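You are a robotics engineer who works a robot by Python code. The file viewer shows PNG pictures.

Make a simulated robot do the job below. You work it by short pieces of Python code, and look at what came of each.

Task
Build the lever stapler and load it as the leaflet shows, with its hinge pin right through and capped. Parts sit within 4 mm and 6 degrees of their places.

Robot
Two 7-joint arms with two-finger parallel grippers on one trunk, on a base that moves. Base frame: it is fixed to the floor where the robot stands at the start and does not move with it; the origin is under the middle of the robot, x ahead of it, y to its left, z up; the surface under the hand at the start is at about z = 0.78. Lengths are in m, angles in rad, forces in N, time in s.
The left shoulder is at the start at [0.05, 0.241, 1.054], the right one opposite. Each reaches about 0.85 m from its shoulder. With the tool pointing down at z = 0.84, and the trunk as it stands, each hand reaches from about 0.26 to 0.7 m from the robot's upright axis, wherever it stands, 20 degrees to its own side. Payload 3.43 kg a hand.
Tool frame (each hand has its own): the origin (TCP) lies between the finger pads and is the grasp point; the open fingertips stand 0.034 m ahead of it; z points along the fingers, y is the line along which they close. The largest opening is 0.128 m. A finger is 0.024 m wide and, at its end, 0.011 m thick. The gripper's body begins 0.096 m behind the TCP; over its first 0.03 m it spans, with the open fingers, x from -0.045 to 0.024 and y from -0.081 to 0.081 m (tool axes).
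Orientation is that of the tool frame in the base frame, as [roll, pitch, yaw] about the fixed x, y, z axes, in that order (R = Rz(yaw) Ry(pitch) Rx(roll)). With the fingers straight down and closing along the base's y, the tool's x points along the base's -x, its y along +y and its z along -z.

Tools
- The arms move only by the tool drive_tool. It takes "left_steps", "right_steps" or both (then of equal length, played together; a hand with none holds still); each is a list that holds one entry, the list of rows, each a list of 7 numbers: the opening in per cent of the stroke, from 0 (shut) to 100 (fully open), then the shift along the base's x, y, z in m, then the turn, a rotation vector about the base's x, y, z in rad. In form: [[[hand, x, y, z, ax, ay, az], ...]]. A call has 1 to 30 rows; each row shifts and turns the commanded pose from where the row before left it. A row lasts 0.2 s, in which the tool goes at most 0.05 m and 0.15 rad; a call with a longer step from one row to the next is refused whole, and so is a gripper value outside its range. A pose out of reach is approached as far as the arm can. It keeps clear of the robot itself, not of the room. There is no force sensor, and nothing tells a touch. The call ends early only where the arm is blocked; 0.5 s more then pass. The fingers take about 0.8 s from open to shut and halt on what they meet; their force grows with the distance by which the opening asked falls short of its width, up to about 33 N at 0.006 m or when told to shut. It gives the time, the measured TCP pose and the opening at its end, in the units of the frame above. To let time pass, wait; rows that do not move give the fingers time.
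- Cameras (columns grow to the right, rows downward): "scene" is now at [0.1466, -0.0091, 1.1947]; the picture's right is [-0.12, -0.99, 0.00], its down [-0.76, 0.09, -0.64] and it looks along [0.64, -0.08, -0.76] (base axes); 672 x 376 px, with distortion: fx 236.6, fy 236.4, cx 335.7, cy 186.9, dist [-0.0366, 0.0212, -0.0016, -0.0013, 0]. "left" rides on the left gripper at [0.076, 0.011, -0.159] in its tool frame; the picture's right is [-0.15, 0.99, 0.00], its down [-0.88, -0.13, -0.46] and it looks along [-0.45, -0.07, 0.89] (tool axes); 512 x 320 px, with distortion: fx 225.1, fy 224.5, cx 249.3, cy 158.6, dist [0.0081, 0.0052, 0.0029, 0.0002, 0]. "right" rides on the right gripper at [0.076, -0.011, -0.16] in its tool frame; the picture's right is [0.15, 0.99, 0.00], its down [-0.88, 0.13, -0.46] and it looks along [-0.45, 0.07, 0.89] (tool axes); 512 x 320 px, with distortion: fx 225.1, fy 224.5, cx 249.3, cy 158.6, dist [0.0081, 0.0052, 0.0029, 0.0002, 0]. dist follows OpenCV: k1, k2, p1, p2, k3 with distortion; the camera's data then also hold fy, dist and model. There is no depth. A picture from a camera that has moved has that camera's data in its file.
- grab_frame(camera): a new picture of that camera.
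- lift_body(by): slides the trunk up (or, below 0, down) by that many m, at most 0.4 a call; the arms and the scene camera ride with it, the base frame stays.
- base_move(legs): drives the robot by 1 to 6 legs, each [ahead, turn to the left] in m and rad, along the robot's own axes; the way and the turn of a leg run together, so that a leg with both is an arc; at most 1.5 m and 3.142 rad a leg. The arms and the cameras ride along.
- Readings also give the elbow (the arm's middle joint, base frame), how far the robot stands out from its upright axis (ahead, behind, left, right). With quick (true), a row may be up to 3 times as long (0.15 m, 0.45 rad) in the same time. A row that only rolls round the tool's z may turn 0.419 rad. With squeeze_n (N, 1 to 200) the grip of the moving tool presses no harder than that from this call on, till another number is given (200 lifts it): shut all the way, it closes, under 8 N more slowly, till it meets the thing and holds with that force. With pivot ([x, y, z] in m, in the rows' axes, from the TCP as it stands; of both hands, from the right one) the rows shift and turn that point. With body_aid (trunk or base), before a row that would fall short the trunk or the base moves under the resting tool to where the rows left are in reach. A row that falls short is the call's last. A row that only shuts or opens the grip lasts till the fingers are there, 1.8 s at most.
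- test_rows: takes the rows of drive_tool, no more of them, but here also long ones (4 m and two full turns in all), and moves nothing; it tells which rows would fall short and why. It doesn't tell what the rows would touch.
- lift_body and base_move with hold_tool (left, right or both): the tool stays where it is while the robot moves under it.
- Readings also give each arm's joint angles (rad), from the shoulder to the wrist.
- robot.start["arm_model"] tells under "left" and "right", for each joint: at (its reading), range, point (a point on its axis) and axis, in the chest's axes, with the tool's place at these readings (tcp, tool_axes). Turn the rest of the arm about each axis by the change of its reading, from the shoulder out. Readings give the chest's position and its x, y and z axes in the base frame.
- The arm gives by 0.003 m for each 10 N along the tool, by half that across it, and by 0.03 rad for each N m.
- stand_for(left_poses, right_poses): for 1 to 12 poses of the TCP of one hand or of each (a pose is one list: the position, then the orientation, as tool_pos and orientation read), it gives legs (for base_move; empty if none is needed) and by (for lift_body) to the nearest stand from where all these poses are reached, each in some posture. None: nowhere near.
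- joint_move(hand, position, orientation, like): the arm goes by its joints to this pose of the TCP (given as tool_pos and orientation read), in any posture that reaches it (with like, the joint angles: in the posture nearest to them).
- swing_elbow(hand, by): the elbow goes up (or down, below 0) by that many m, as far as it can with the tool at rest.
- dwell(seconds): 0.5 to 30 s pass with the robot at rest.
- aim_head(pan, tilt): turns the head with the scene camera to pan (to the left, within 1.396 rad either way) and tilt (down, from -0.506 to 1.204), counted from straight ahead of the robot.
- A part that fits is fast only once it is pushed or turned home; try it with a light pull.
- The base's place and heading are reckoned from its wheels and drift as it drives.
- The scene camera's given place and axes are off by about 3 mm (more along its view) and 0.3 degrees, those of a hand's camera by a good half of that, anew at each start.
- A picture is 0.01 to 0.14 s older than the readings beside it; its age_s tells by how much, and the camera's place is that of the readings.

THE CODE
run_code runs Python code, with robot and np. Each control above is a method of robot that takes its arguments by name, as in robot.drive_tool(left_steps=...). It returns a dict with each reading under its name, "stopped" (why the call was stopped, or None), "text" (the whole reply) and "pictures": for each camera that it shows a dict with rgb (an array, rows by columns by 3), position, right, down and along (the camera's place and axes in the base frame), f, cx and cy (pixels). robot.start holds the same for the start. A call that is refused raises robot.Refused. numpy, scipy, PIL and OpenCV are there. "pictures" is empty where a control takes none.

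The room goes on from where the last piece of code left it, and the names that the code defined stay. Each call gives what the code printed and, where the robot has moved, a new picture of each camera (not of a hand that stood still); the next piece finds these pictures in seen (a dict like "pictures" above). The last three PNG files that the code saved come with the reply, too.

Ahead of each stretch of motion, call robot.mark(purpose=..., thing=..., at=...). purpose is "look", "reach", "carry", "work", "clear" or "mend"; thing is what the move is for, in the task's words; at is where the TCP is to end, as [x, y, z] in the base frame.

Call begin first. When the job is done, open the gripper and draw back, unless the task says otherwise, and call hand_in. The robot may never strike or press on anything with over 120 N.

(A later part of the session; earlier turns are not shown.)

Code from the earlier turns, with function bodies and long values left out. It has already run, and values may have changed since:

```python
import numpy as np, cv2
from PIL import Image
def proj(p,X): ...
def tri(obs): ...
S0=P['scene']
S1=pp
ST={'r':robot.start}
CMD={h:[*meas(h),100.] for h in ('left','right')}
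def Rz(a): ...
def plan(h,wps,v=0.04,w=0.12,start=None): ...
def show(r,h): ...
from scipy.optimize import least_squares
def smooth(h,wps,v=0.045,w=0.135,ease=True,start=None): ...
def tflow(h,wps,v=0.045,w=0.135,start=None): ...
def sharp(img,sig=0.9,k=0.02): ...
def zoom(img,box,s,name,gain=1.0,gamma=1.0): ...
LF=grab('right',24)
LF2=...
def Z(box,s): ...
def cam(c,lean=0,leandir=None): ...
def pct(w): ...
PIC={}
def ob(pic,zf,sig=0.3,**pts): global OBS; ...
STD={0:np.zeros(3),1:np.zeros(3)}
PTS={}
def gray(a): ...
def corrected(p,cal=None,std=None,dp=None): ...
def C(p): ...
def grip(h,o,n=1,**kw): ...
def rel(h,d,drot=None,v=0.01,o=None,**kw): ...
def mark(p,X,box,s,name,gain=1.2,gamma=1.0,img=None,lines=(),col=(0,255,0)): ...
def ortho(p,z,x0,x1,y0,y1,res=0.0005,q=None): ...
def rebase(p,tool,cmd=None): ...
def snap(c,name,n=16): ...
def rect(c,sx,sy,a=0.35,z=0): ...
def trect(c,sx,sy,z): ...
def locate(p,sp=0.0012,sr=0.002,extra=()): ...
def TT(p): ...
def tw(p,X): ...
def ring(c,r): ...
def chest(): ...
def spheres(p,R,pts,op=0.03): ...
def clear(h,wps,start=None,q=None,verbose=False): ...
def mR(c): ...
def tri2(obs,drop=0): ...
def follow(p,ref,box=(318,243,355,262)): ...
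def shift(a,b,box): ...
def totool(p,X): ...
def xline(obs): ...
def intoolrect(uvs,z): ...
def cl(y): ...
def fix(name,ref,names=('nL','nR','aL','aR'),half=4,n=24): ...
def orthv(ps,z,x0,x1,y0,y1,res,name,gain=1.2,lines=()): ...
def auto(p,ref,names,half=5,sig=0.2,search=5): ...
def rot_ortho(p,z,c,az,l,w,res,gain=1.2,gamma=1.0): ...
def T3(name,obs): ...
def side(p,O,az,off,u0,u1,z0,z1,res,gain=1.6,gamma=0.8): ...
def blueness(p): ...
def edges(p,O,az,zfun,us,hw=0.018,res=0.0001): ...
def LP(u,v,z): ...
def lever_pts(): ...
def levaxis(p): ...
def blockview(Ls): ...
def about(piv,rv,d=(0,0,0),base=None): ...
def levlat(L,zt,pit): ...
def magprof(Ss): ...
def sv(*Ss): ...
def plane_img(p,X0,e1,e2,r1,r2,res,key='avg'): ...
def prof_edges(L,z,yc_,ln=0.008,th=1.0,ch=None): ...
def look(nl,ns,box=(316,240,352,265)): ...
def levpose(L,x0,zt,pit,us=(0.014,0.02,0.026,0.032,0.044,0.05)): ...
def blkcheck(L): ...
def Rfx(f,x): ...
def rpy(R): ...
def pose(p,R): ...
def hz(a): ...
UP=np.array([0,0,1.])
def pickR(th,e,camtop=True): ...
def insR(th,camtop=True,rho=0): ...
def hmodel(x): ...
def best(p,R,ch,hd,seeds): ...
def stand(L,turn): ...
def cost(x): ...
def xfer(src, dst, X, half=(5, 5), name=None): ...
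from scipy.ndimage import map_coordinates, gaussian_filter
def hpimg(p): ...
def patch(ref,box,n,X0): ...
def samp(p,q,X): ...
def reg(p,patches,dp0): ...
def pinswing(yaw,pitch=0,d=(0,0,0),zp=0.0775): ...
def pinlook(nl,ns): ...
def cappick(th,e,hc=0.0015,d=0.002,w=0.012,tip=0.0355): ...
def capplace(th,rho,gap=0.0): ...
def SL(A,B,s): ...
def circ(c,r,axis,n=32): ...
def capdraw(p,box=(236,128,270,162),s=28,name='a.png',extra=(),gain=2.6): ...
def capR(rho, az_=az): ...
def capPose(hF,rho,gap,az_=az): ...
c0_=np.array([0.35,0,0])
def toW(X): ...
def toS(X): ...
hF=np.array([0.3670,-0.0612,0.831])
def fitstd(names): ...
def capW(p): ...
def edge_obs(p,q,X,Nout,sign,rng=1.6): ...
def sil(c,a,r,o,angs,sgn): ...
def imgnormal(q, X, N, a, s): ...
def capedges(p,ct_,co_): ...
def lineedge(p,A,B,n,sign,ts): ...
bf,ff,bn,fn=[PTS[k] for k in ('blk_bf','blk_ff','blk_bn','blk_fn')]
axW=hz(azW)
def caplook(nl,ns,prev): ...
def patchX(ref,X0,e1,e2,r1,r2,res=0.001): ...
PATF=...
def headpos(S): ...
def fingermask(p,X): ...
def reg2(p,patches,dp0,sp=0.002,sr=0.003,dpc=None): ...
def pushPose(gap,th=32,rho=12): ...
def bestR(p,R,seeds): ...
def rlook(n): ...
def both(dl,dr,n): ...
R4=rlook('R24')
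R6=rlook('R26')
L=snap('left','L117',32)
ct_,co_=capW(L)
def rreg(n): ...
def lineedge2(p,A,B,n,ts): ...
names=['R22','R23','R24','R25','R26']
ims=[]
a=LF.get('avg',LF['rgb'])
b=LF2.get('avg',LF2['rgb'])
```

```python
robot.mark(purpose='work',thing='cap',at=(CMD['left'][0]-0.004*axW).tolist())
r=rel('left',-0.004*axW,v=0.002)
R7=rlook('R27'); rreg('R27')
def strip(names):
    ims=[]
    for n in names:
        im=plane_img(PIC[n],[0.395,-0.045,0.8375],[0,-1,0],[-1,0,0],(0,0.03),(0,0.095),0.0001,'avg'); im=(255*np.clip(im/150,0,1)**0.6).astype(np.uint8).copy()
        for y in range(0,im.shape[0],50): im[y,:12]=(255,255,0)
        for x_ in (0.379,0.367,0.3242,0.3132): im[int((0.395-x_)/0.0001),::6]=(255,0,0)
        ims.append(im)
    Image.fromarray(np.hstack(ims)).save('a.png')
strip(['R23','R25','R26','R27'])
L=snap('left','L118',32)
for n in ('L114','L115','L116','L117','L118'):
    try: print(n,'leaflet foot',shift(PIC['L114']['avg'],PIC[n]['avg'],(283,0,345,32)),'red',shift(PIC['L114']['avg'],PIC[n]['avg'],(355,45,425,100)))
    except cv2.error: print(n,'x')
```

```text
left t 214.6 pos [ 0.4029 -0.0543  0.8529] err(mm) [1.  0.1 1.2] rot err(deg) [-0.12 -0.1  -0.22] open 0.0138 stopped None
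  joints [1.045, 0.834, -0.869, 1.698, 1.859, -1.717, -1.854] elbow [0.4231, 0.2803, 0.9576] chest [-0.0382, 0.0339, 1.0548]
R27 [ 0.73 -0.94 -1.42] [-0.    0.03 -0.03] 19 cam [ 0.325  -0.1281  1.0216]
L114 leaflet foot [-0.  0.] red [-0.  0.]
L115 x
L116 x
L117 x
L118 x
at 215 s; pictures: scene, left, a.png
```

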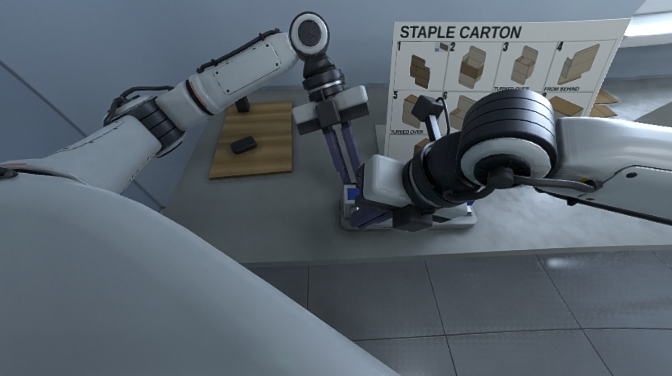

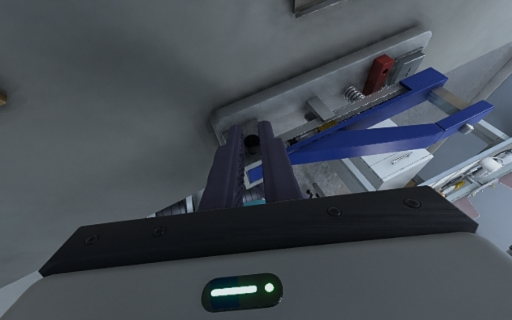

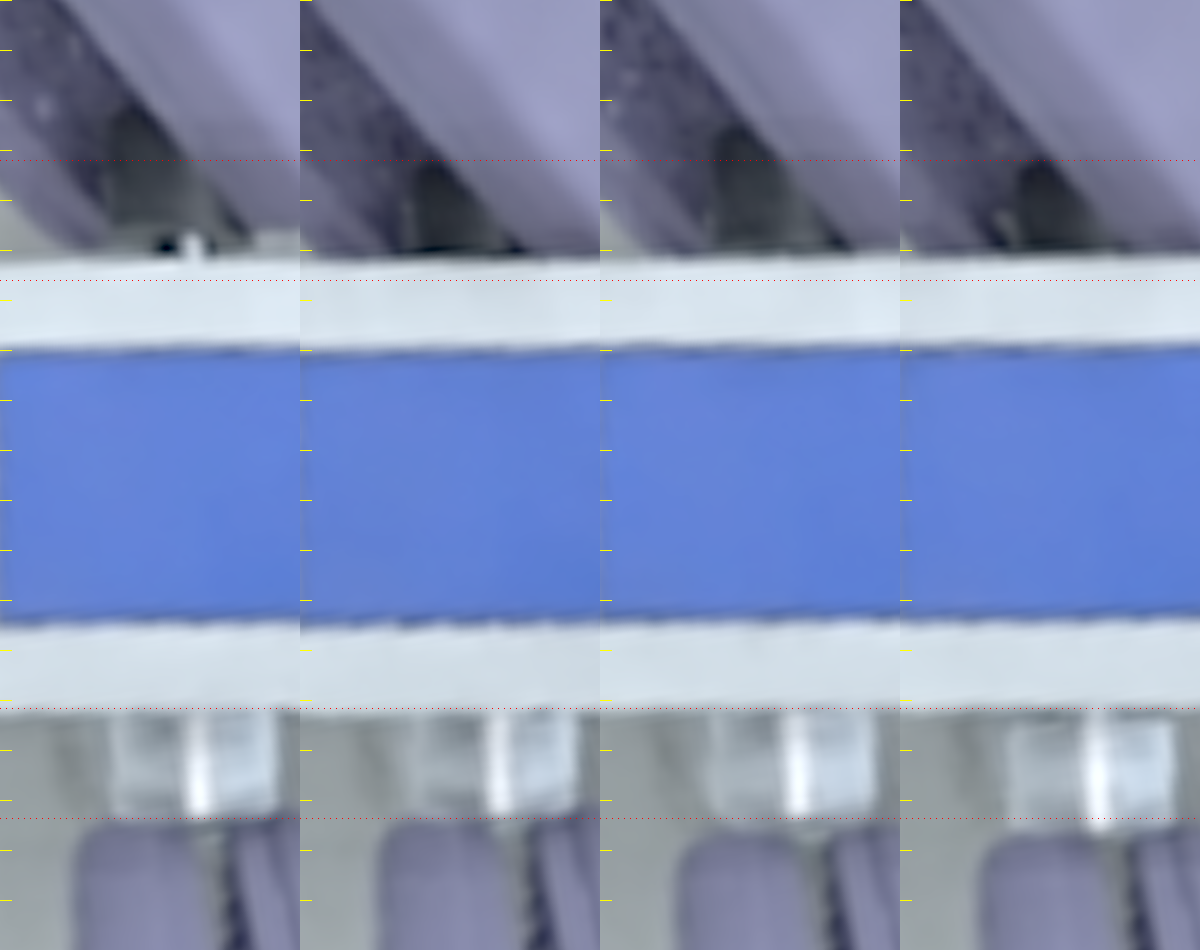

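```python
for n in ('L116','L118'):
    print(n,'block',shift(PIC['L115']['avg'],PIC[n]['avg'],(248,160,260,182)),'cap',shift(PIC['L115']['avg'],PIC[n]['avg'],(243,131,261,150)))
def prof(p,y0,y1,z,x0,x1):
    im=gray(plane_img(p,[x1,y0,z],[0,-1,0],[-1,0,0],(0,y0-y1),(0,x1-x0),0.00005,'avg')).astype(float).mean(1); return x1-np.arange(len(im))*0.00005,im
for n in ('R22','R23','R24','R25','R26','R27'):
    p=PIC[n]; out=[]
    for (y0,y1,z,x0,x1) in ((-0.0645,-0.0655,0.838,0.309,0.317),(-0.0475,-0.0525,0.8463,0.321,0.327),(-0.046,-0.078,0.8463,0.364,0.37)):
        xs,v=prof(p,y0,y1,z,x0,x1); g=np.abs(np.gradient(gaussian_filter(v,6))); out.append(round(xs[g.argmax()]*1000,2))
    a=gray(plane_img(p,[0.405,-0.062,0.84],[0,-1,0],[-1,0,0],(0,0.035),(0,0.03),0.0002,'avg')).astype(np.float32)
    if n=='R22': pass
    print(n,out)
def fingerx(p,ref):
    A=gray(plane_img(ref,[0.398,-0.078,0.836],[0,-1,0],[-1,0,0],(0,0.016),(0,0.022),0.0001,'avg')).astype(np.float32)
    B=gray(plane_img(p,[0.406,-0.075,0.836],[0,-1,0],[-1,0,0],(0,0.022),(0,0.034),0.0001,'avg')).astype(np.float32)
    m=cv2.matchTemplate(B,A,cv2.TM_CCOEFF_NORMED); i,j=np.unravel_index(m.argmax(),m.shape); return round(-(i-80)*0.1,2),round(-(j-30)*0.1,2),round(float(m.max()),3)
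for n in ('R23','R24','R25','R26','R27'): print(n,fingerx(PIC[n],PIC['R25']))
```

```text
L116 block [-0.1176  0.0599] cap [-0.0019 -0.0274]
L118 block [-0.045   0.2686] cap [-0.0045 -0.0311]
R22 [np.float64(312.9), np.float64(322.95), np.float64(366.9)]
R23 [np.float64(313.5), np.float64(324.05), np.float64(366.95)]
R24 [np.float64(313.75), np.float64(324.15), np.float64(367.0)]
R25 [np.float64(313.7), np.float64(324.05), np.float64(367.0)]
R26 [np.float64(313.55), np.float64(324.1), np.float64(366.9)]
R27 [np.float64(312.05), np.float64(324.1), np.float64(367.0)]
R23 (np.float64(0.1), np.float64(-2.7), 0.938)
R24 (np.float64(-0.1), np.float64(-0.1), 0.997)
R25 (np.float64(0.0), np.float64(0.0), 1.0)
R26 (np.float64(-0.7), np.float64(-2.0), 0.943)
R27 (np.float64(-1.0), np.float64(-0.6), 0.993)
at 215 s; pictures: none, as the robot has not moved
```

```python
robot.mark(purpose='work',thing='cap',at=(CMD['left'][0]-0.0025*axW).tolist())
r=both(-0.0025*axW,0.0065*axW,3)
R8=snap('right','R28',24); rreg('R28')
r=both(0.0027*axW,-0.0025*axW,2)
R9=snap('right','R29',24); rreg('R29')
strip(['R25','R27','R28','R29'])
for n in ('R28','R29'):
    p=PIC[n]; out=[]
    for (y0,y1,z,x0,x1) in ((-0.0645,-0.0655,0.838,0.309,0.317),(-0.0475,-0.0525,0.8463,0.321,0.327)):
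        xs,v=prof(p,y0,y1,z,x0,x1); g=np.abs(np.gradient(gaussian_filter(v,6))); out.append(round(xs[g.argmax()]*1000,2))
    print(n,out,fingerx(p,PIC['R25']))
L=snap('left','L119',24); print('block',shift(PIC['L115']['avg'],L['avg'],(248,160,260,182)),'cap',shift(PIC['L115']['avg'],L['avg'],(243,131,261,150)))
```

```text
left t 215.4 pos [ 0.4026 -0.0541  0.8531] err(mm) [3.2 0.3 1.4] rot err(deg) [-0.1  -0.46  0.24] open 0.0138 stopped None
  joints [1.045, 0.838, -0.867, 1.707, 1.854, -1.712, -1.847] elbow [0.419, 0.2841, 0.9576] chest [-0.0384, 0.0338, 1.0548]
right t 215.4 pos [ 0.3024 -0.0698  0.8579] err(mm) [-3.9  0.1 -1.4] rot err(deg) [-0.2   0.86  0.47] open 0.0024 stopped None
  joints [1.641, 0.253, -1.588, 1.95, -1.587, 1.103, 1.208] elbow [0.0908, -0.4134, 1.0759] chest [-0.0384, 0.0338, 1.0548]
R28 [ 0.32 -0.32 -0.45] [-0.01  0.03  0.02] 19 cam [ 0.3296 -0.1272  1.0212]
left t 215.8 pos [ 0.4027 -0.0542  0.8529] err(mm) [0.6 0.3 1.2] rot err(deg) [ 0.08 -0.14  0.02] open 0.0138 stopped None
  joints [1.045, 0.836, -0.867, 1.7, 1.857, -1.714, -1.85] elbow [0.4219, 0.2804, 0.959] chest [-0.0385, 0.0338, 1.0548]
right t 215.8 pos [ 0.3023 -0.0696  0.8581] err(mm) [-1.5  0.2 -1.2] rot err(deg) [-0.21  0.74  0.47] open 0.0024 stopped None
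  joints [1.641, 0.253, -1.587, 1.951, -1.59, 1.103, 1.211] elbow [0.0908, -0.4134, 1.0759] chest [-0.0385, 0.0338, 1.0548]
R29 [-0.54 -0.22 -1.17] [-0.01  0.04  0.05] 19 cam [ 0.3287 -0.1272  1.021 ]
R28 [np.float64(313.7), np.float64(324.05)] (np.float64(-0.2), np.float64(-0.4), 0.998)
R29 [np.float64(313.75), np.float64(324.05)] (np.float64(-0.2), np.float64(-0.4), 0.997)
block [-0.1313  0.2208] cap [-0.018   0.0138]
at 216 s; pictures: scene, a.png
```

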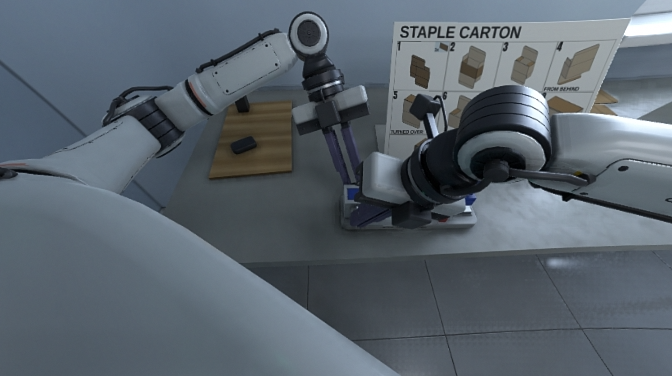

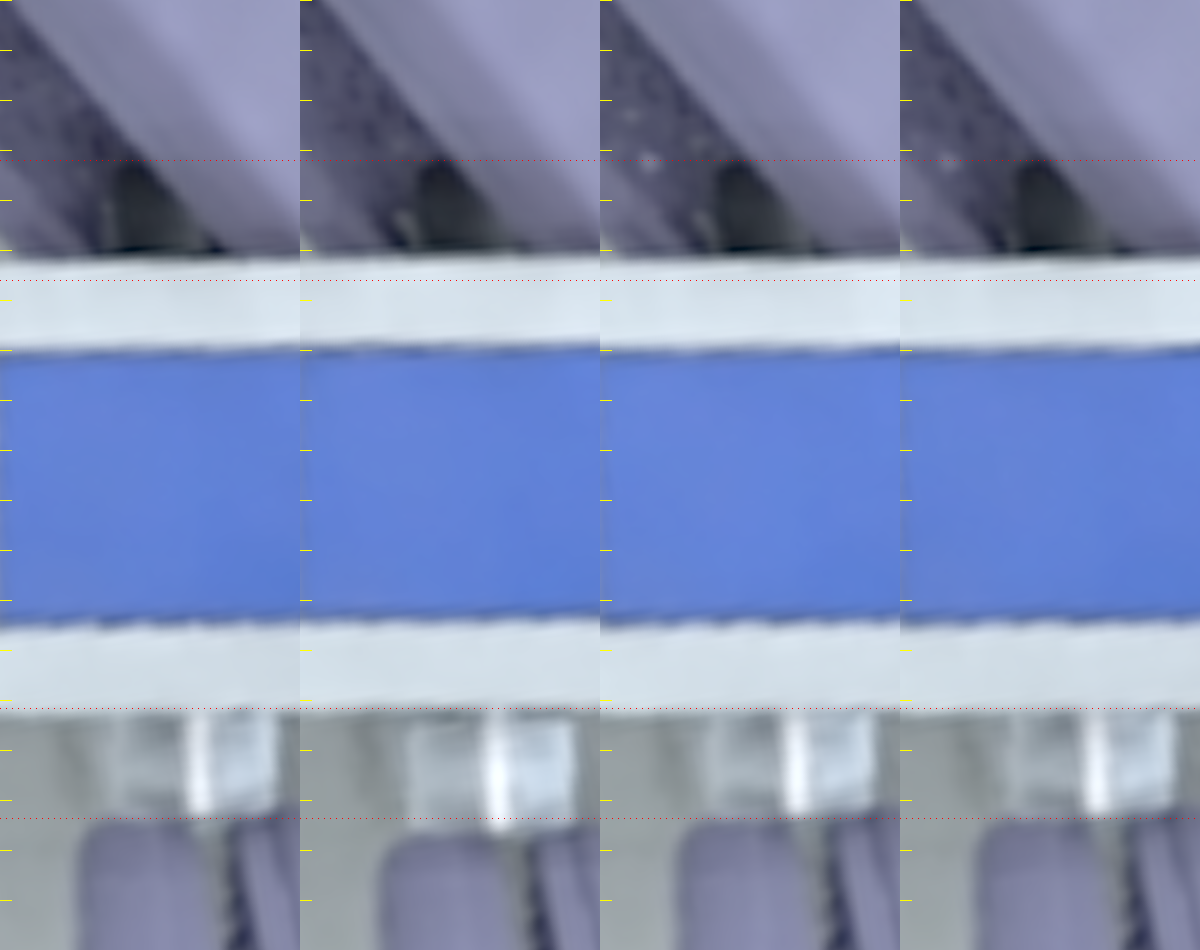

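```python
ims=[]
for n in ('L47','L55','L57','L105'):
    im=ortho(PIC[n],0.799,0.515,0.605,0.154,0.244,0.00025); im=(255*np.clip(im/130,0,1)**0.6).astype(np.uint8).copy()
    for k in range(0,360,40): im[k,::8]=(255,255,0); im[::8,k]=(255,255,0)
    ims.append(im[:360,:360]); print(n,np.round(C(PIC[n])['position'],3))
Image.fromarray(np.hstack(ims)).save('a.png')
zoom(PIC['L106']['sh'],(125,140,210,218),11,'b.png',3.0,0.7)
R1p=PIC['R21']; zc=Z((160,10),5)
ob('R21',zc,sig=0.35,blk_bf=(63,112),blk_bn=(52,305),blk_ff=(218,115),blk_fn=(198,321),rN=(897,418)); locate(R1p,sp=0.003,sr=0.004)
za=Z((215,25),6); zs=Z((335,165),9)
for nm,o_ in dict(stud=[(C(R1p),zc(1177,164)),(C(PIC['S54']),zs(1243,70)),(C(PIC['L109']),za(1236,546))],
                  front_far=[(C(R1p),zc(1458,101)),(C(PIC['S54']),zs(1360,57)),(C(PIC['L109']),za(1352,437))],
                  front_near=[(C(R1p),zc(1408,281)),(C(PIC['S54']),zs(1398,133)),(C(PIC['L109']),za(1305,507))],
                  rear_near=[(C(R1p),zc(917,263)),(C(PIC['S54']),zs(1098,136))],rear_far=[(C(R1p),zc(950,100)),(C(PIC['S54']),zs(1070,57)),(C(PIC['L109']),za(1130,545))]).items():
    print(nm,tri(o_))
```

```text
L47 [0.636 0.16  1.019]
L55 [0.622 0.131 1.009]
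L57 [0.621 0.129 0.993]
L105 [0.413 0.147 0.988]
R21 dp [ 0.63 -0.81  0.87] [ 0.03 -0.02 -0.07] res [[0.3, -0.35], [-0.22, 0.51], [-0.16, -0.17], [0.19, -0.01], [-0.1, 0.04]]
  true TCP [ 0.2645 -0.1689  0.9105] cmd [ 0.2633 -0.1677  0.9096] t2 [ 0.2637 -0.1681  0.911 ]
stud (array([ 0.3482, -0.2552,  0.8996]), [array([-0.81,  0.55]), array([-0.35,  0.33]), array([ 1.21, -0.18])])
front_far (array([ 0.3582, -0.2844,  0.8928]), [array([-0.34,  1.18]), array([-0.53,  0.1 ]), array([ 1.04, -0.15])])
front_near (array([ 0.3383, -0.2847,  0.8933]), [array([-0.45, -0.59]), array([0.16, 0.24]), array([0.22, 0.02])])
rear_near (array([ 0.3364, -0.2273,  0.8946]), [array([-0.5 , -0.85]), array([0.33, 0.28])])
rear_far (array([ 0.3573, -0.2277,  0.8938]), [array([0.71, 0.  ]), array([-0.33,  0.05]), array([0.11, 0.18])])
at 216 s; pictures: a.png, b.png
```

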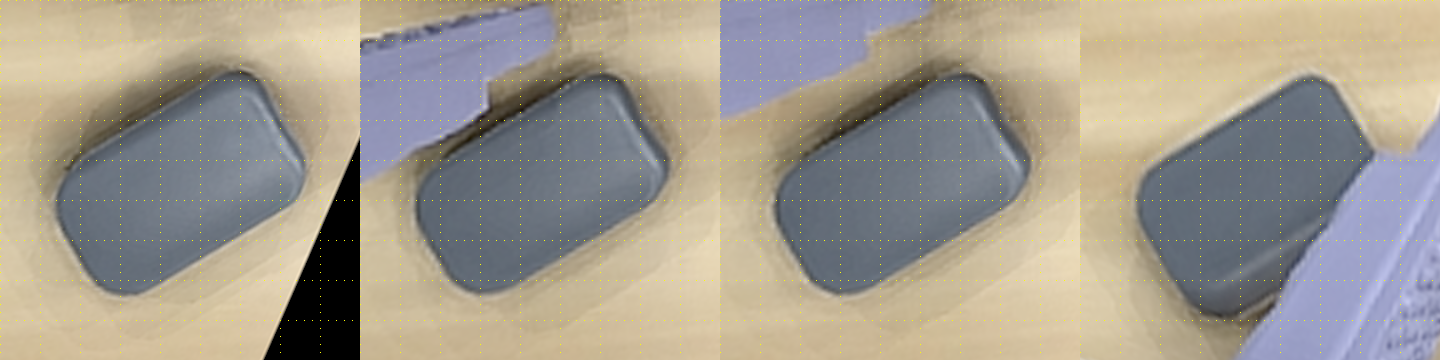

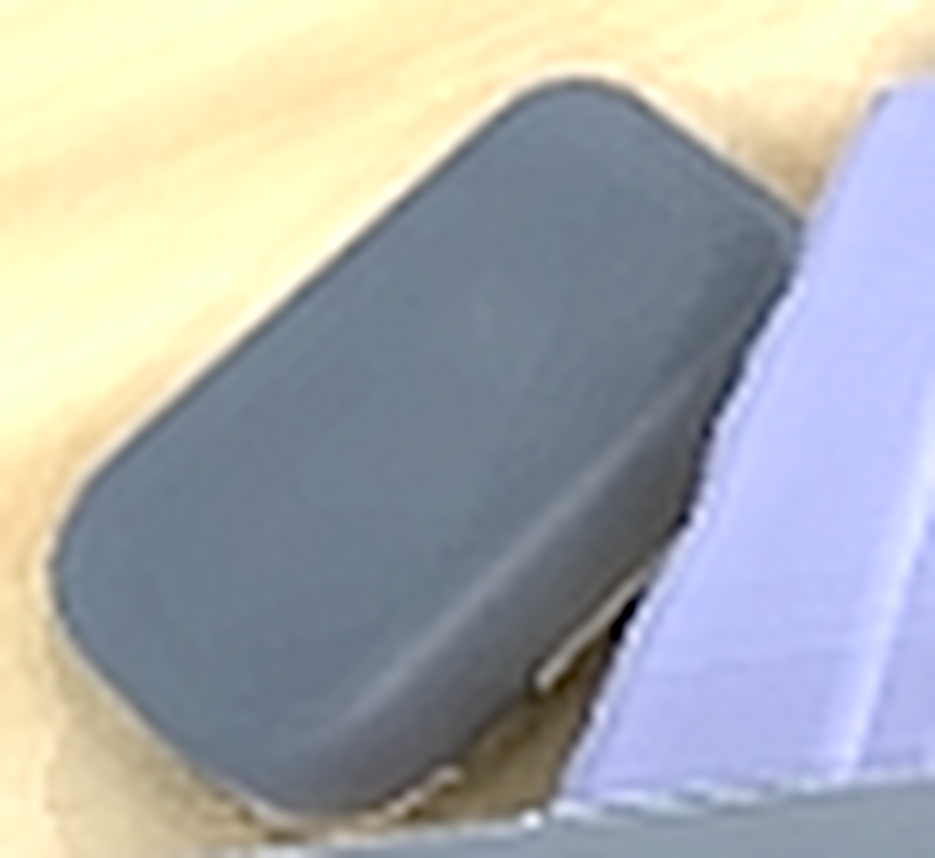

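```python
padP=np.array([0.5595,0.2,0.7855]); cpad=121.3
pl,Rl,_=CMD['left']; pr,Rr_,_=CMD['right']; o1=pct(0.03); o2=pct(0.058)
Rp=cam(cpad); hov=padP+np.array([0,0,0.092])
wl=[(pl+np.array([0.014,0.008,0.02]),Rl,o1),(pl+np.array([0.045,0.05,0.055]),SL(Rl,Rp,0.13),o1),(np.array([0.52,0.13,0.915]),SL(Rl,Rp,0.62),o2),(hov,Rp,o2)]
Rrest=cam(-12,12)
wr=[(pr-0.015*axW+np.array([0,-0.003,0.004]),Rr_,2),(np.array([0.245,-0.16,0.905]),SL(Rr_,Rrest,0.25),2),(np.array([0.13,-0.42,0.95]),Rrest,100)]
t=tflow('left',wl+[(padP+UP*0.038,Rp,o2)]); q=clear('left',wl,verbose=True)
t=tflow('right',wr); print(len(smooth('left',wl)),len(smooth('right',wr)))
```

```text
20 rows
every row is in reach
0 [ 0.4164 -0.0463  0.872 ] [ 1.08  0.85 -0.85  1.67  1.89 -1.76 -1.86] 0.0 0.079 body
1 [ 0.4321 -0.0285  0.893 ] [ 1.12  0.91 -0.82  1.67  1.91 -1.78 -1.75] 0.0 0.088 body
2 [ 0.4442 -0.0091  0.9056] [ 1.13  0.98 -0.81  1.69  1.93 -1.79 -1.65] 0.0 0.101 body
3 [0.455  0.0082 0.9083] [ 1.13  1.04 -0.8   1.71  1.93 -1.78 -1.56] 0.0 0.098 finger
4 [0.465  0.0254 0.91  ] [ 1.13  1.1  -0.79  1.73  1.92 -1.77 -1.47] 0.0 0.11 finger
5 [0.4744 0.0423 0.9115] [ 1.13  1.15 -0.79  1.74  1.92 -1.76 -1.38] 0.0 0.125 finger
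6 [0.4832 0.0589 0.9127] [ 1.13  1.2  -0.79  1.75  1.9  -1.75 -1.29] 0.0 0.143 finger
7 [0.4915 0.075  0.9136] [ 1.13  1.25 -0.79  1.76  1.89 -1.74 -1.19] 0.0 0.162 finger
8 [0.4994 0.0905 0.9143] [ 1.13  1.29 -0.79  1.77  1.87 -1.74 -1.1 ] 0.0 0.181 finger
9 [0.5069 0.1052 0.9147] [ 1.13  1.32 -0.79  1.78  1.85 -1.74 -1.  ] 0.0 0.201 finger
10 [0.5141 0.1191 0.9149] [ 1.14  1.35 -0.8   1.78  1.82 -1.75 -0.9 ] 0.0 0.221 finger
11 [0.5211 0.1319 0.915 ] [ 1.15  1.37 -0.8   1.78  1.79 -1.76 -0.8 ] 0.0 0.24 body
12 [0.5278 0.1441 0.9134] [ 1.15  1.38 -0.81  1.78  1.75 -1.78 -0.69] 0.0 0.254 body
13 [0.5343 0.1557 0.9098] [ 1.15  1.39 -0.82  1.78  1.72 -1.79 -0.59] 0.0 0.268 body
14 [0.5405 0.1667 0.9044] [ 1.15  1.4  -0.83  1.77  1.68 -1.8  -0.49] 0.0 0.277 body
15 [0.5463 0.177  0.8977] [ 1.15  1.4  -0.84  1.77  1.64 -1.81 -0.38] 0.0 0.277 body
16 [0.5519 0.1868 0.89  ] [ 1.14  1.4  -0.86  1.76  1.59 -1.82 -0.28] 0.0 0.273 body
17 [0.557  0.1958 0.8817] [ 1.13  1.39 -0.87  1.74  1.55 -1.83 -0.17] 0.0 0.268 body
18 [0.5595 0.2    0.8775] [ 1.13  1.38 -0.88  1.73  1.53 -1.84 -0.12] 0.0 0.266 body
leaflet clearance (0.07887264118700824, 'body', 0) lowest (np.float64(0.910569538907631), 'forearm', 0) q end [ 1.13  1.38 -0.88  1.73  1.53 -1.84 -0.12] elbow [0.3656 0.416  1.0355]
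11 rows
every row is in reach
19 11
at 216 s; pictures: scene
```

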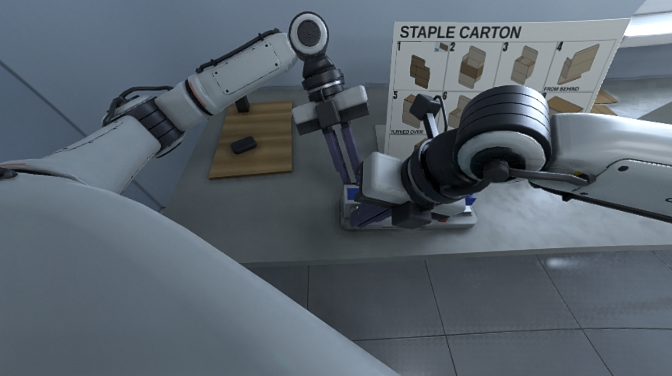

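```python
def goboth(wl,wr,vl=0.045,vr=0.045,sm=True,**kw):
    a=smooth('left',wl,vl) if sm else wl; b=smooth('right',wr,vr) if sm else wr
    rl,el=plan('left',a,0.05 if sm else vl,0.15); rr,er=plan('right',b,0.05 if sm else vr,0.15)
    n=max(len(rl),len(rr)); rl+=[[rl[-1][0]]+[0]*6]*(n-len(rl)); rr+=[[rr[-1][0]]+[0]*6]*(n-len(rr))
    r=robot.drive_tool(left_steps=[rl],right_steps=[rr],**kw); ST['r']=r; CMD['left']=el; CMD['right']=er; show(r,'left'); show(r,'right')
    if r['stopped']: print(r['text'])
    return r
robot.mark(purpose='clear',thing='cap',at=wl[0][0].tolist())
r=grip('left',o1,1)
r=goboth(wl[:1],wr[:1],0.012,0.007,sm=False)
R10=snap('right','R30',24); rreg('R30'); L=snap('left','L120',24)
strip(['R29','R30']); zoom(R10['sh'],(210,0,320,140),7,'b.png',1.7,0.85); zoom(L['sh'],(216,100,300,190),10,'c.png',1.7,0.9)
```

```text
left t 216.6 pos [ 0.4028 -0.0542  0.8532] err(mm) [0.7 0.3 1.5] rot err(deg) [-0.01 -0.06  0.07] open 0.03 stopped None
  joints [1.045, 0.836, -0.867, 1.7, 1.857, -1.714, -1.85] elbow [0.4219, 0.2804, 0.959] chest [-0.0386, 0.0338, 1.0548]
left t 217.7 pos [ 0.4176 -0.0468  0.8726] err(mm) [ 1.5 -0.3  0.9] rot err(deg) [-0.01 -0.06 -0.04] open 0.03 stopped None
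  joints [1.087, 0.841, -0.846, 1.656, 1.885, -1.77, -1.866] elbow [0.426, 0.2815, 0.9659] chest [-0.0382, 0.0339, 1.0548]
right t 217.7 pos [ 0.2887 -0.073   0.8631] err(mm) [-0.1 -0.8 -0.2] rot err(deg) [-0.14  0.04  0.17] open 0.0024 stopped None
  joints [1.651, 0.29, -1.581, 2.019, -1.607, 1.103, 1.251] elbow [0.0798, -0.4185, 1.0788] chest [-0.0382, 0.0339, 1.0548]
R30 [ 0.74 -0.64 -0.4 ] [-0.01  0.04 -0.06] 18 cam [ 0.3141 -0.1314  1.0265]
at 218 s; pictures: scene, right, left, a.png, b.png, c.png
```

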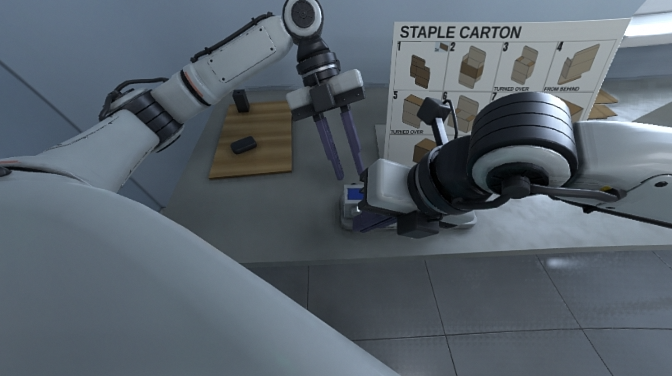

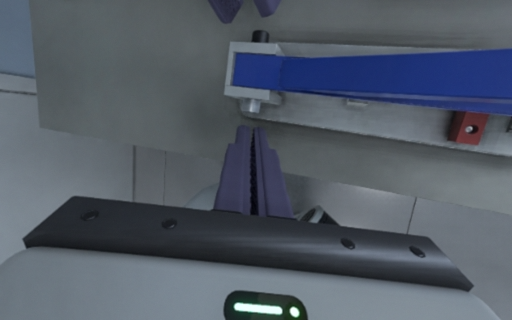

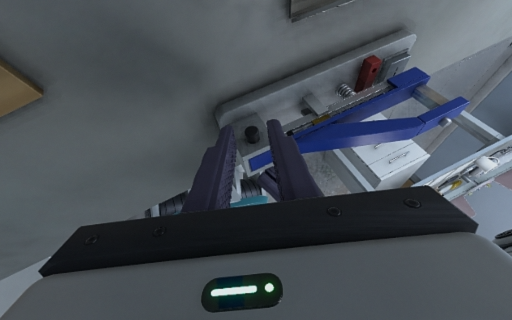

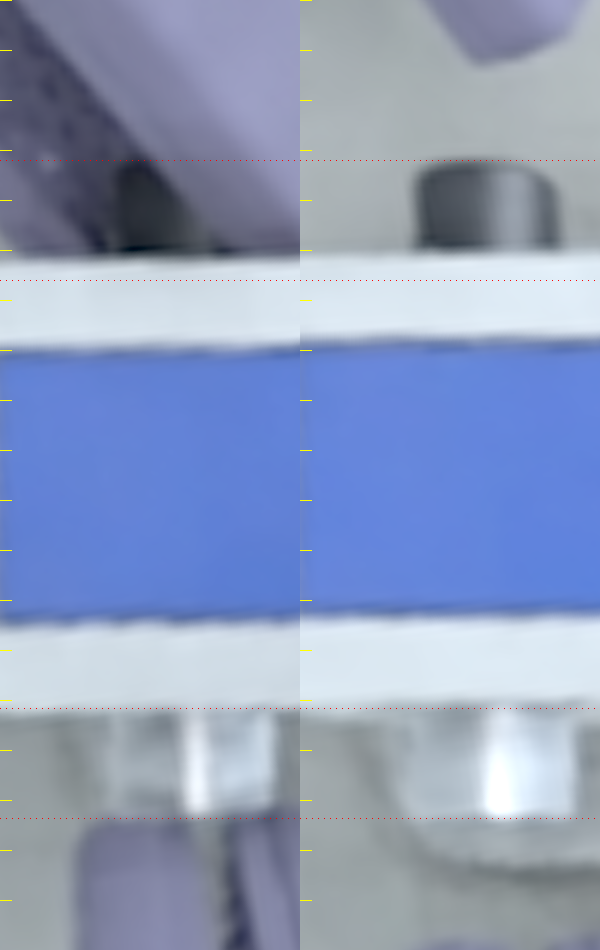

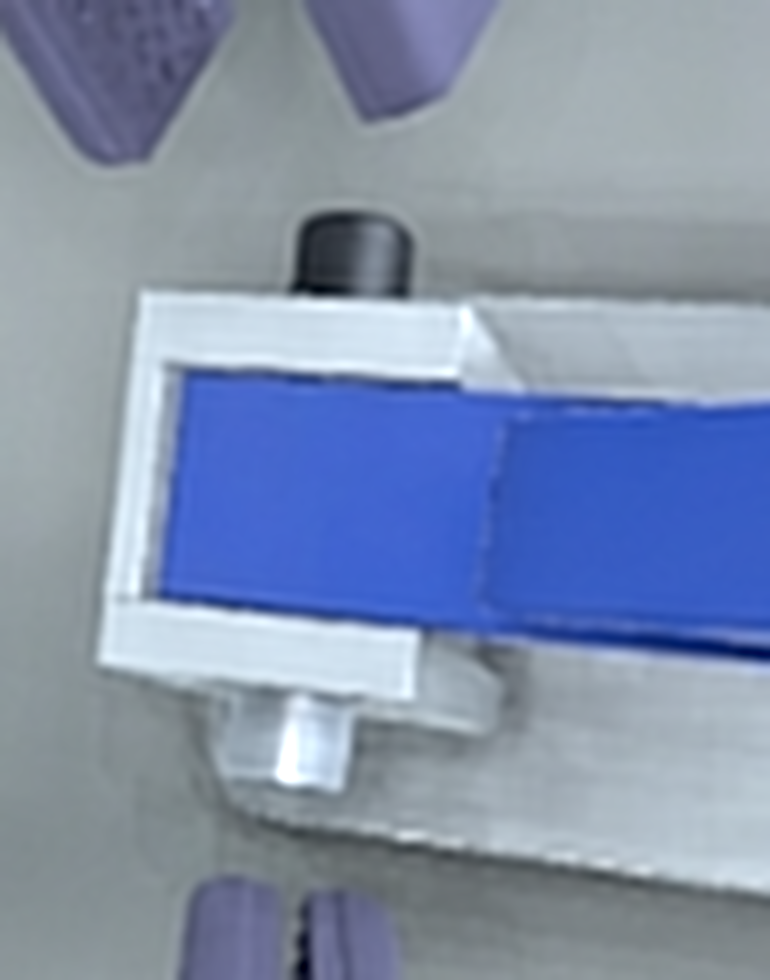

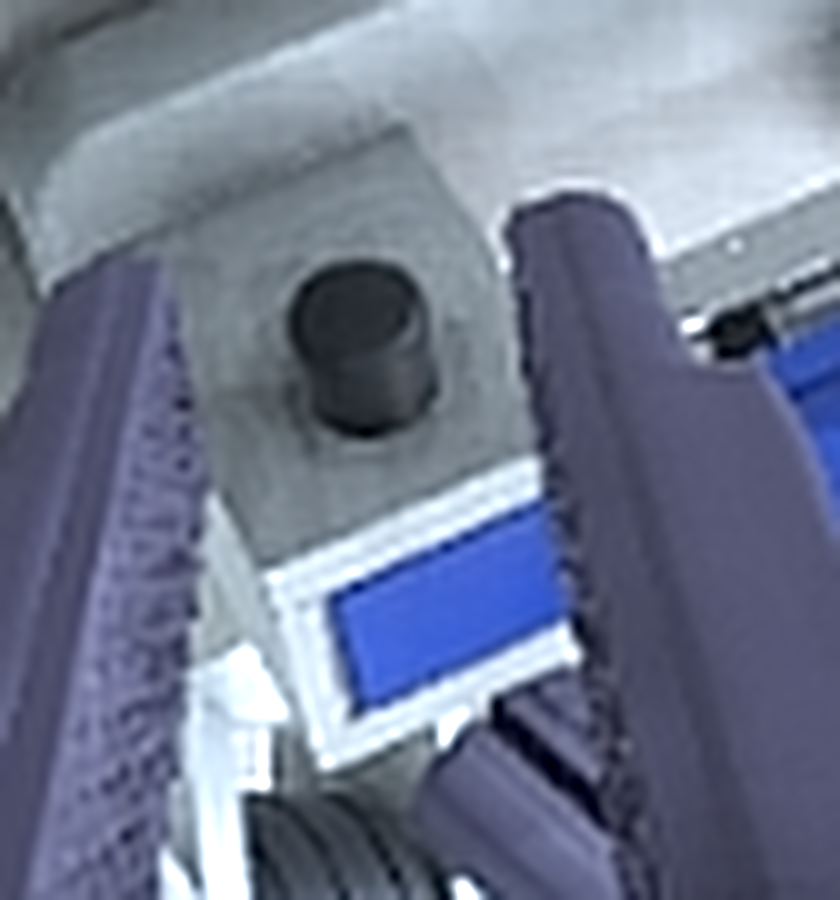

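```python
robot.mark(purpose='reach',thing='pad',at=(padP+UP*0.038).tolist())
r=goboth(wl[1:],wr[1:],0.045,0.035)
STD[4]=np.array([0.0,-0.001,0.003])
L=snap('left','L121',32); L['stand']=4
S=snap('scene','S59',40); S['sh']=sharp(S['avg'],0.55,0.03)
zoom(L['sh'],(180,50,330,190),7,'a.png',2.0,0.8); zoom(S['sh'],(335,165,495,235),9,'b.png',1.2)
```

```text
left t 221.8 pos [0.56   0.1994 0.8772] err(mm) [ 0.5 -0.6 -0.3] rot err(deg) [ 0.16  0.06 -0.23] open 0.0583 stopped None
  joints [1.136, 1.367, -0.878, 1.723, 1.522, -1.848, -0.12] elbow [0.368, 0.4148, 1.0313] chest [-0.0387, 0.0336, 1.0549]
right t 221.8 pos [ 0.1283 -0.4188  0.9491] err(mm) [-1.7  1.2 -0.9] rot err(deg) [-0.11 -0.07 -0.17] open 0.1279 stopped None
  joints [1.878, 1.236, -1.461, 2.147, -1.379, 1.667, 0.56] elbow [-0.193, -0.4946, 1.0971] chest [-0.0387, 0.0336, 1.0549]
at 222 s; pictures: scene, right, left, a.png, b.png
```

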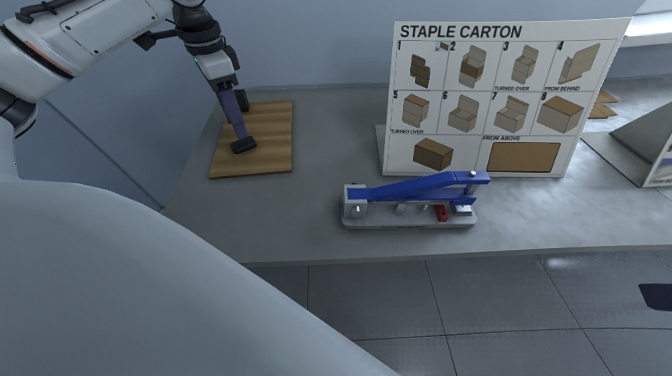

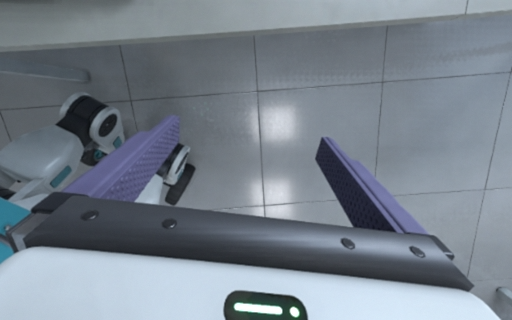

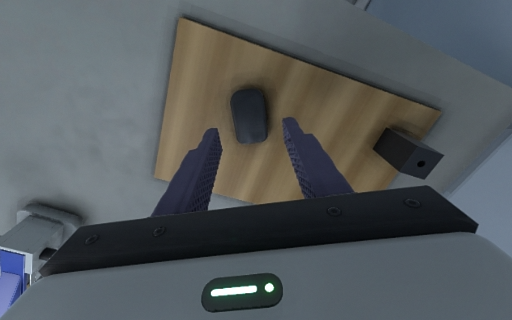

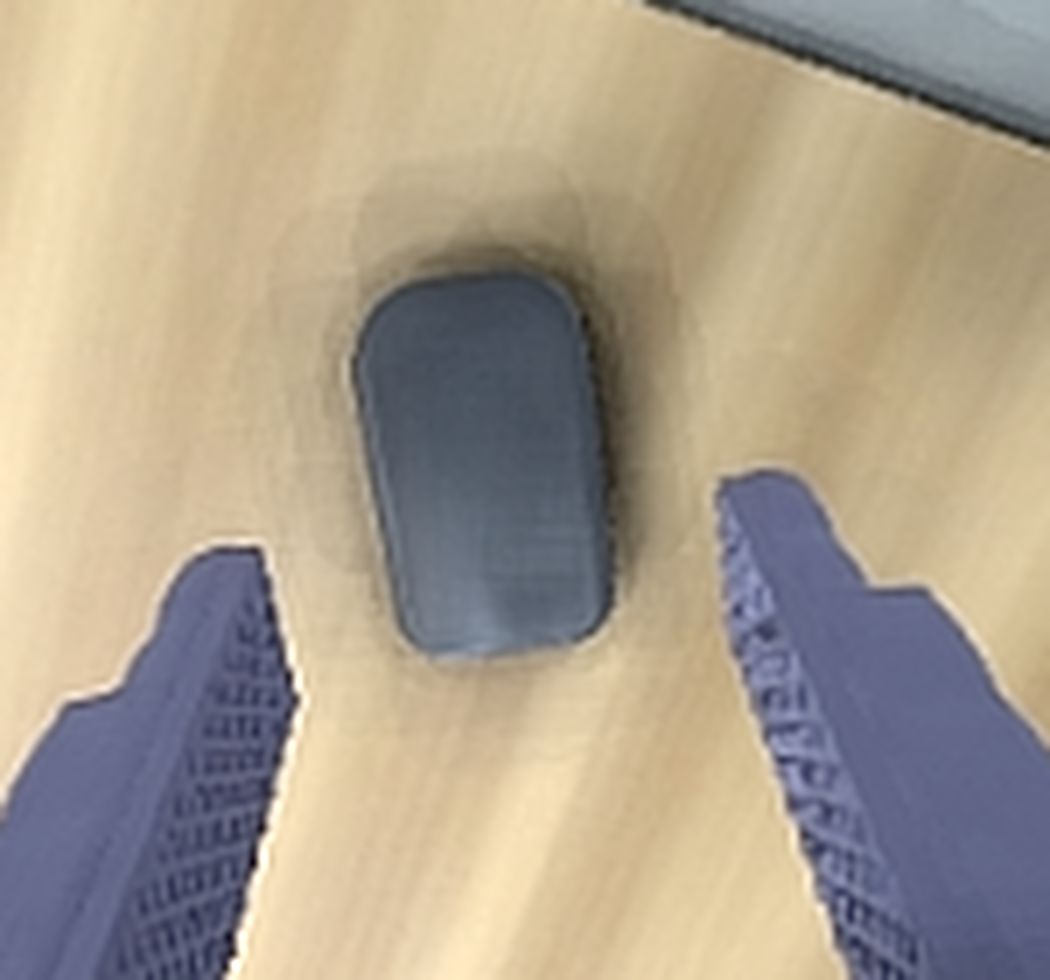

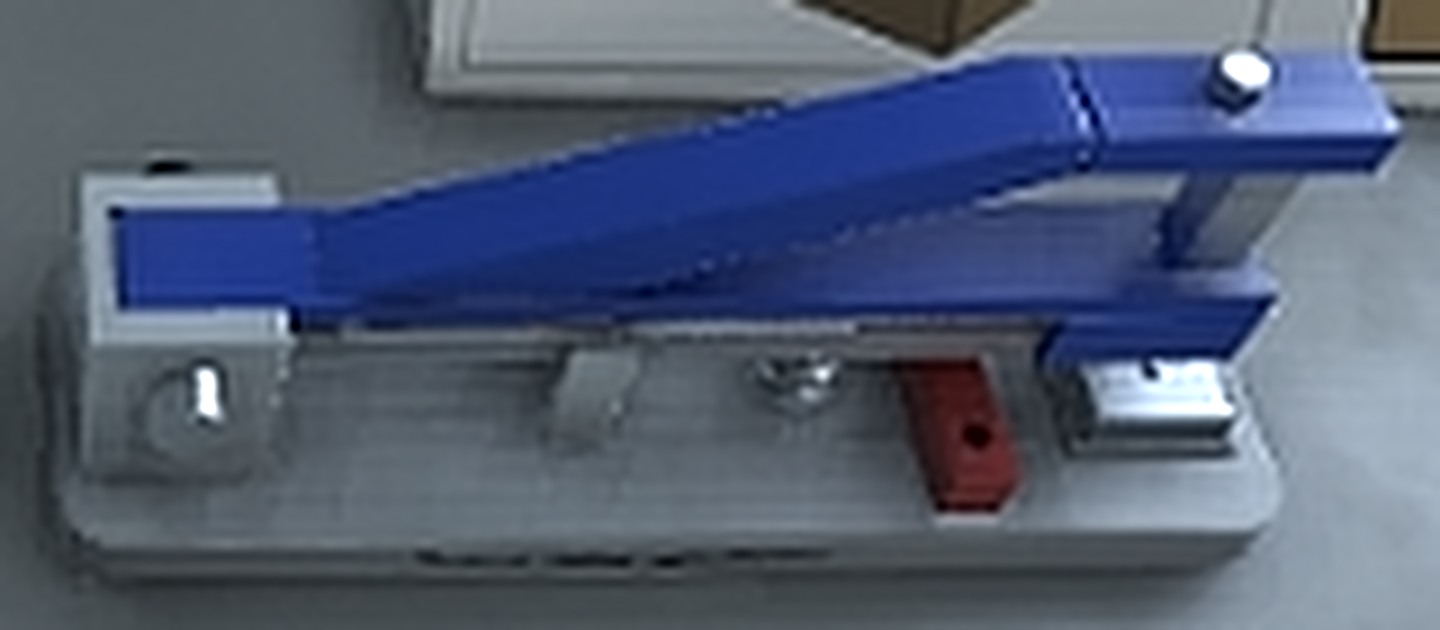

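```python
from scipy.spatial import ConvexHull
L=PIC['L121']
ob('L121',lambda u,v:(u,v),sig=0.6,b_nl=(179.5,17.5),bc2=(443,112))
def padpts(l,w,h,rc,re,rb):
    P=[]
    t=np.radians(np.linspace(0,90,7))
    levels=[(h-re+re*np.sin(a),re-re*np.cos(a)) for a in np.radians([0,22,45,68,90])]+[(rb-rb*np.sin(a),rb-rb*np.cos(a)) for a in np.radians([0,45,90])]
    for z,ins in levels:
        for sx in (1,-1):
            for sy in (1,-1):
                P+=list(np.c_[sx*(l/2-rc+(rc-ins)*np.cos(t)),sy*(w/2-rc+(rc-ins)*np.sin(t)),np.full(7,z)])
    return np.array(P)
def hullsd(uvs,pts):
    H=ConvexHull(uvs); return (pts@H.equations[:,:2].T+H.equations[:,2]).max(1)
def outline(p,q,X,rng=2.5,n=60,key=None):
    uv=proj(q,X); H=ConvexHull(uv); V=uv[H.vertices]; V=np.vstack([V,V[:1]]); s=np.r_[0,np.cumsum(np.linalg.norm(np.diff(V,axis=0),axis=1))]
    img=p['avg'].astype(float); g=img[...,0] if key is None else key(img); out=[]
    for u_ in np.linspace(0,s[-1],n,endpoint=False):
        c=np.array([np.interp(u_,s,V[:,0]),np.interp(u_,s,V[:,1])]); k=min(np.searchsorted(s,u_,side='right')-1,len(V)-2); d=V[k+1]-V[k]; nn=np.array([d[1],-d[0]]); nn/=np.linalg.norm(nn)
        ss=np.arange(-rng-1,rng+1.01,0.1); v=map_coordinates(g,[c[1]+ss*nn[1],c[0]+ss*nn[0]],order=3); gr=np.gradient(gaussian_filter(v,2)); gr[:10]=0; gr[-10:]=0; j=gr.argmax()
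        o_=c+(ss[j]+2)*nn; col=img[int(round(np.clip(o_[1],0,319))),int(round(np.clip(o_[0],0,511)))]
        if 10<j<len(ss)-11 and gr[j]>0.5 and (key is not None or col[0]>col[2]): out.append(c+ss[j]*nn)
    return np.array(out)
views=['L47','L55','L57','L105','L106','L121']
shape=np.array([0.058,0.036,0.015,0.009,0.003,0.002]); cs=np.tile([0.5595,0.199],(len(views),1)); ang=121.3
def world(shape,c,ang): return padpts(*shape)@Rz(ang).T+np.array([c[0],c[1],0.7855])
for it in range(3):
    E=[outline(PIC[n],C(PIC[n]),world(shape,cs[i],ang)) for i,n in enumerate(views)]
    def f(x):
        c=x[7:].reshape(-1,2); r=[hullsd(proj(C(PIC[n]),world(x[:6],c[i],x[6]*1000)),E[i])/0.3 for i,n in enumerate(views)]
        return np.concatenate(r+[((c[:-1]-c[:-1].mean(0))/0.0005).ravel(),(c[-1]-c[:-1].mean(0))/0.002,[(x[4]-0.003)/0.002,(x[5]-0.002)/0.001]])
    s=least_squares(f,np.r_[shape,ang/1000,cs.ravel()],x_scale=0.001,loss='soft_l1'); shape=s.x[:6]; ang=s.x[6]*1000; cs=s.x[7:].reshape(-1,2)
print(np.round(shape*1000,1),ang,cs,[len(e) for e in E],np.sqrt(np.mean(s.fun**2))*0.3)
ims=[]
for i,n in enumerate(views):
    if n in('L57','L106','L121'):
        X=world(shape,cs[i],ang); uv=proj(C(PIC[n]),X); H=ConvexHull(uv); c=uv.mean(0).astype(int); bx=(c[0]-42,c[1]-42,c[0]+42,c[1]+42)
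        ims.append(mark(PIC[n],[],bx,6,'a.png',2.2,0.75,lines=[X[np.r_[H.vertices,H.vertices[0]]]]))
Image.fromarray(np.hstack(ims)).save('a.png')
```

```text
[62.1 39.5 16.5 11.5  9.1  5.1] 120.76282178257736 [[0.5576 0.2007]
 [0.5577 0.2012]
 [0.5578 0.2011]
 [0.5595 0.1996]
 [0.5595 0.2005]
 [0.5579 0.2009]] [60, 50, 58, 42, 42, 57] 0.652314910984708
at 222 s; pictures: a.png
```

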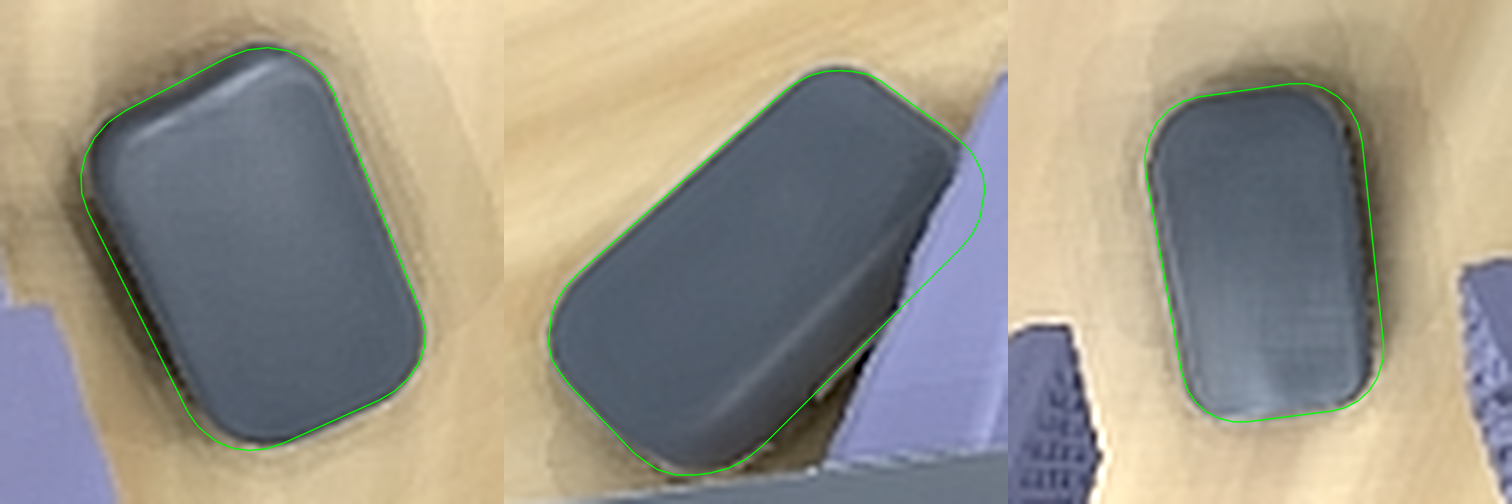

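```python
z1=Z((180,50),7); z2=Z((125,140),11)
M={'L121':np.array([z1(*u_) for u_ in [(356,372),(368,450),(383,540),(398,622),(415,648),(450,658),(510,654),(570,645),(598,628),(611,585),(607,500),(598,410),(588,335),(570,296),(535,273),(480,273),(420,280),(385,298),(362,335)]]),
   'L106':np.array([z2(*u_) for u_ in [(52,575),(70,510),(110,465),(300,285),(500,105),(540,82),(580,76),(625,90),(700,145),(790,215),(75,635),(170,730),(255,800),(310,818),(370,808),(440,765),(540,680),(630,585)]])}
views=['L47','L57','L106','L121']; shape=np.array([0.058,0.036,0.015,0.009,0.004,0.002]); cs=np.tile([0.5595,0.199],(4,1)); ang=121
key=lambda im:(im[...,0]-im[...,2])/(im[...,0]+im[...,2]+40)*150
for it in range(2):
    E=[M[n] if n in M else outline(PIC[n],C(PIC[n]),world(shape,cs[i],ang),rng=2,n=30,key=key) for i,n in enumerate(views)]
    def f(x):
        c=x[7:].reshape(-1,2); r=[hullsd(proj(C(PIC[n]),world(x[:6],c[i],x[6]*1000)),E[i])/(0.3 if n in M else 0.6) for i,n in enumerate(views)]
        return np.concatenate(r+[((c[:-1]-c[:-1].mean(0))/0.0005).ravel(),(c[-1]-c[:-1].mean(0))/0.002,[(x[4]-0.004)/0.001,(x[5]-0.002)/0.001]])
    s=least_squares(f,np.r_[shape,ang/1000,cs.ravel()],x_scale=0.001,loss='soft_l1'); shape=s.x[:6]; ang=s.x[6]*1000; cs=s.x[7:].reshape(-1,2)
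print(np.round(shape*1000,1),ang,cs,np.sqrt(np.mean(s.fun**2)))
ims=[]
for i,n in enumerate(views[1:],1):
    X=world(shape,cs[i],ang); uv=proj(C(PIC[n]),X); H=ConvexHull(uv); c=uv.mean(0).astype(int); bx=(c[0]-42,c[1]-42,c[0]+42,c[1]+42)
    ims.append(mark(PIC[n],[],bx,6,'a.png',2.2,0.75,lines=[X[np.r_[H.vertices,H.vertices[0]]]]))
Image.fromarray(np.hstack(ims)).save('a.png')
# pad in the tool frame
def toS_(X,st): s=STD[st]; return (np.array(X)-c0_)@Rz(np.degrees(s[2])).T+c0_+np.array([s[0],s[1],0])
def toW_(X,st): s=STD[st]; return (np.array(X)-c0_-np.array([s[0],s[1],0]))@Rz(np.degrees(s[2]))+c0_
pw=toW_(np.r_[cs[-1],0.7855],4); print(pw,totool(L,pw),ang-np.degrees(STD[4][2]),TT(L)[0])
print(proj(C(L),[PTS['b_nl'],PTS['bc2'],PTS['hA'],PTS['hC']]))
```

```text
[59.6 36.3 16.3 11.   4.2  3.7] 120.48079391782255 [[0.5581 0.1997]
 [0.5581 0.2001]
 [0.5587 0.1999]
 [0.5573 0.2009]] 0.9155804270365301
[0.5579 0.2013 0.7855] [[ 0.0022 -0.001   0.0915]] 120.3089065792833 [0.5599 0.1997 0.877 ]
[[184.0712  18.7389]
 [441.8918 114.8858]
 [399.4996 173.2937]
 [444.3541 156.866 ]]
at 222 s; pictures: a.png
```

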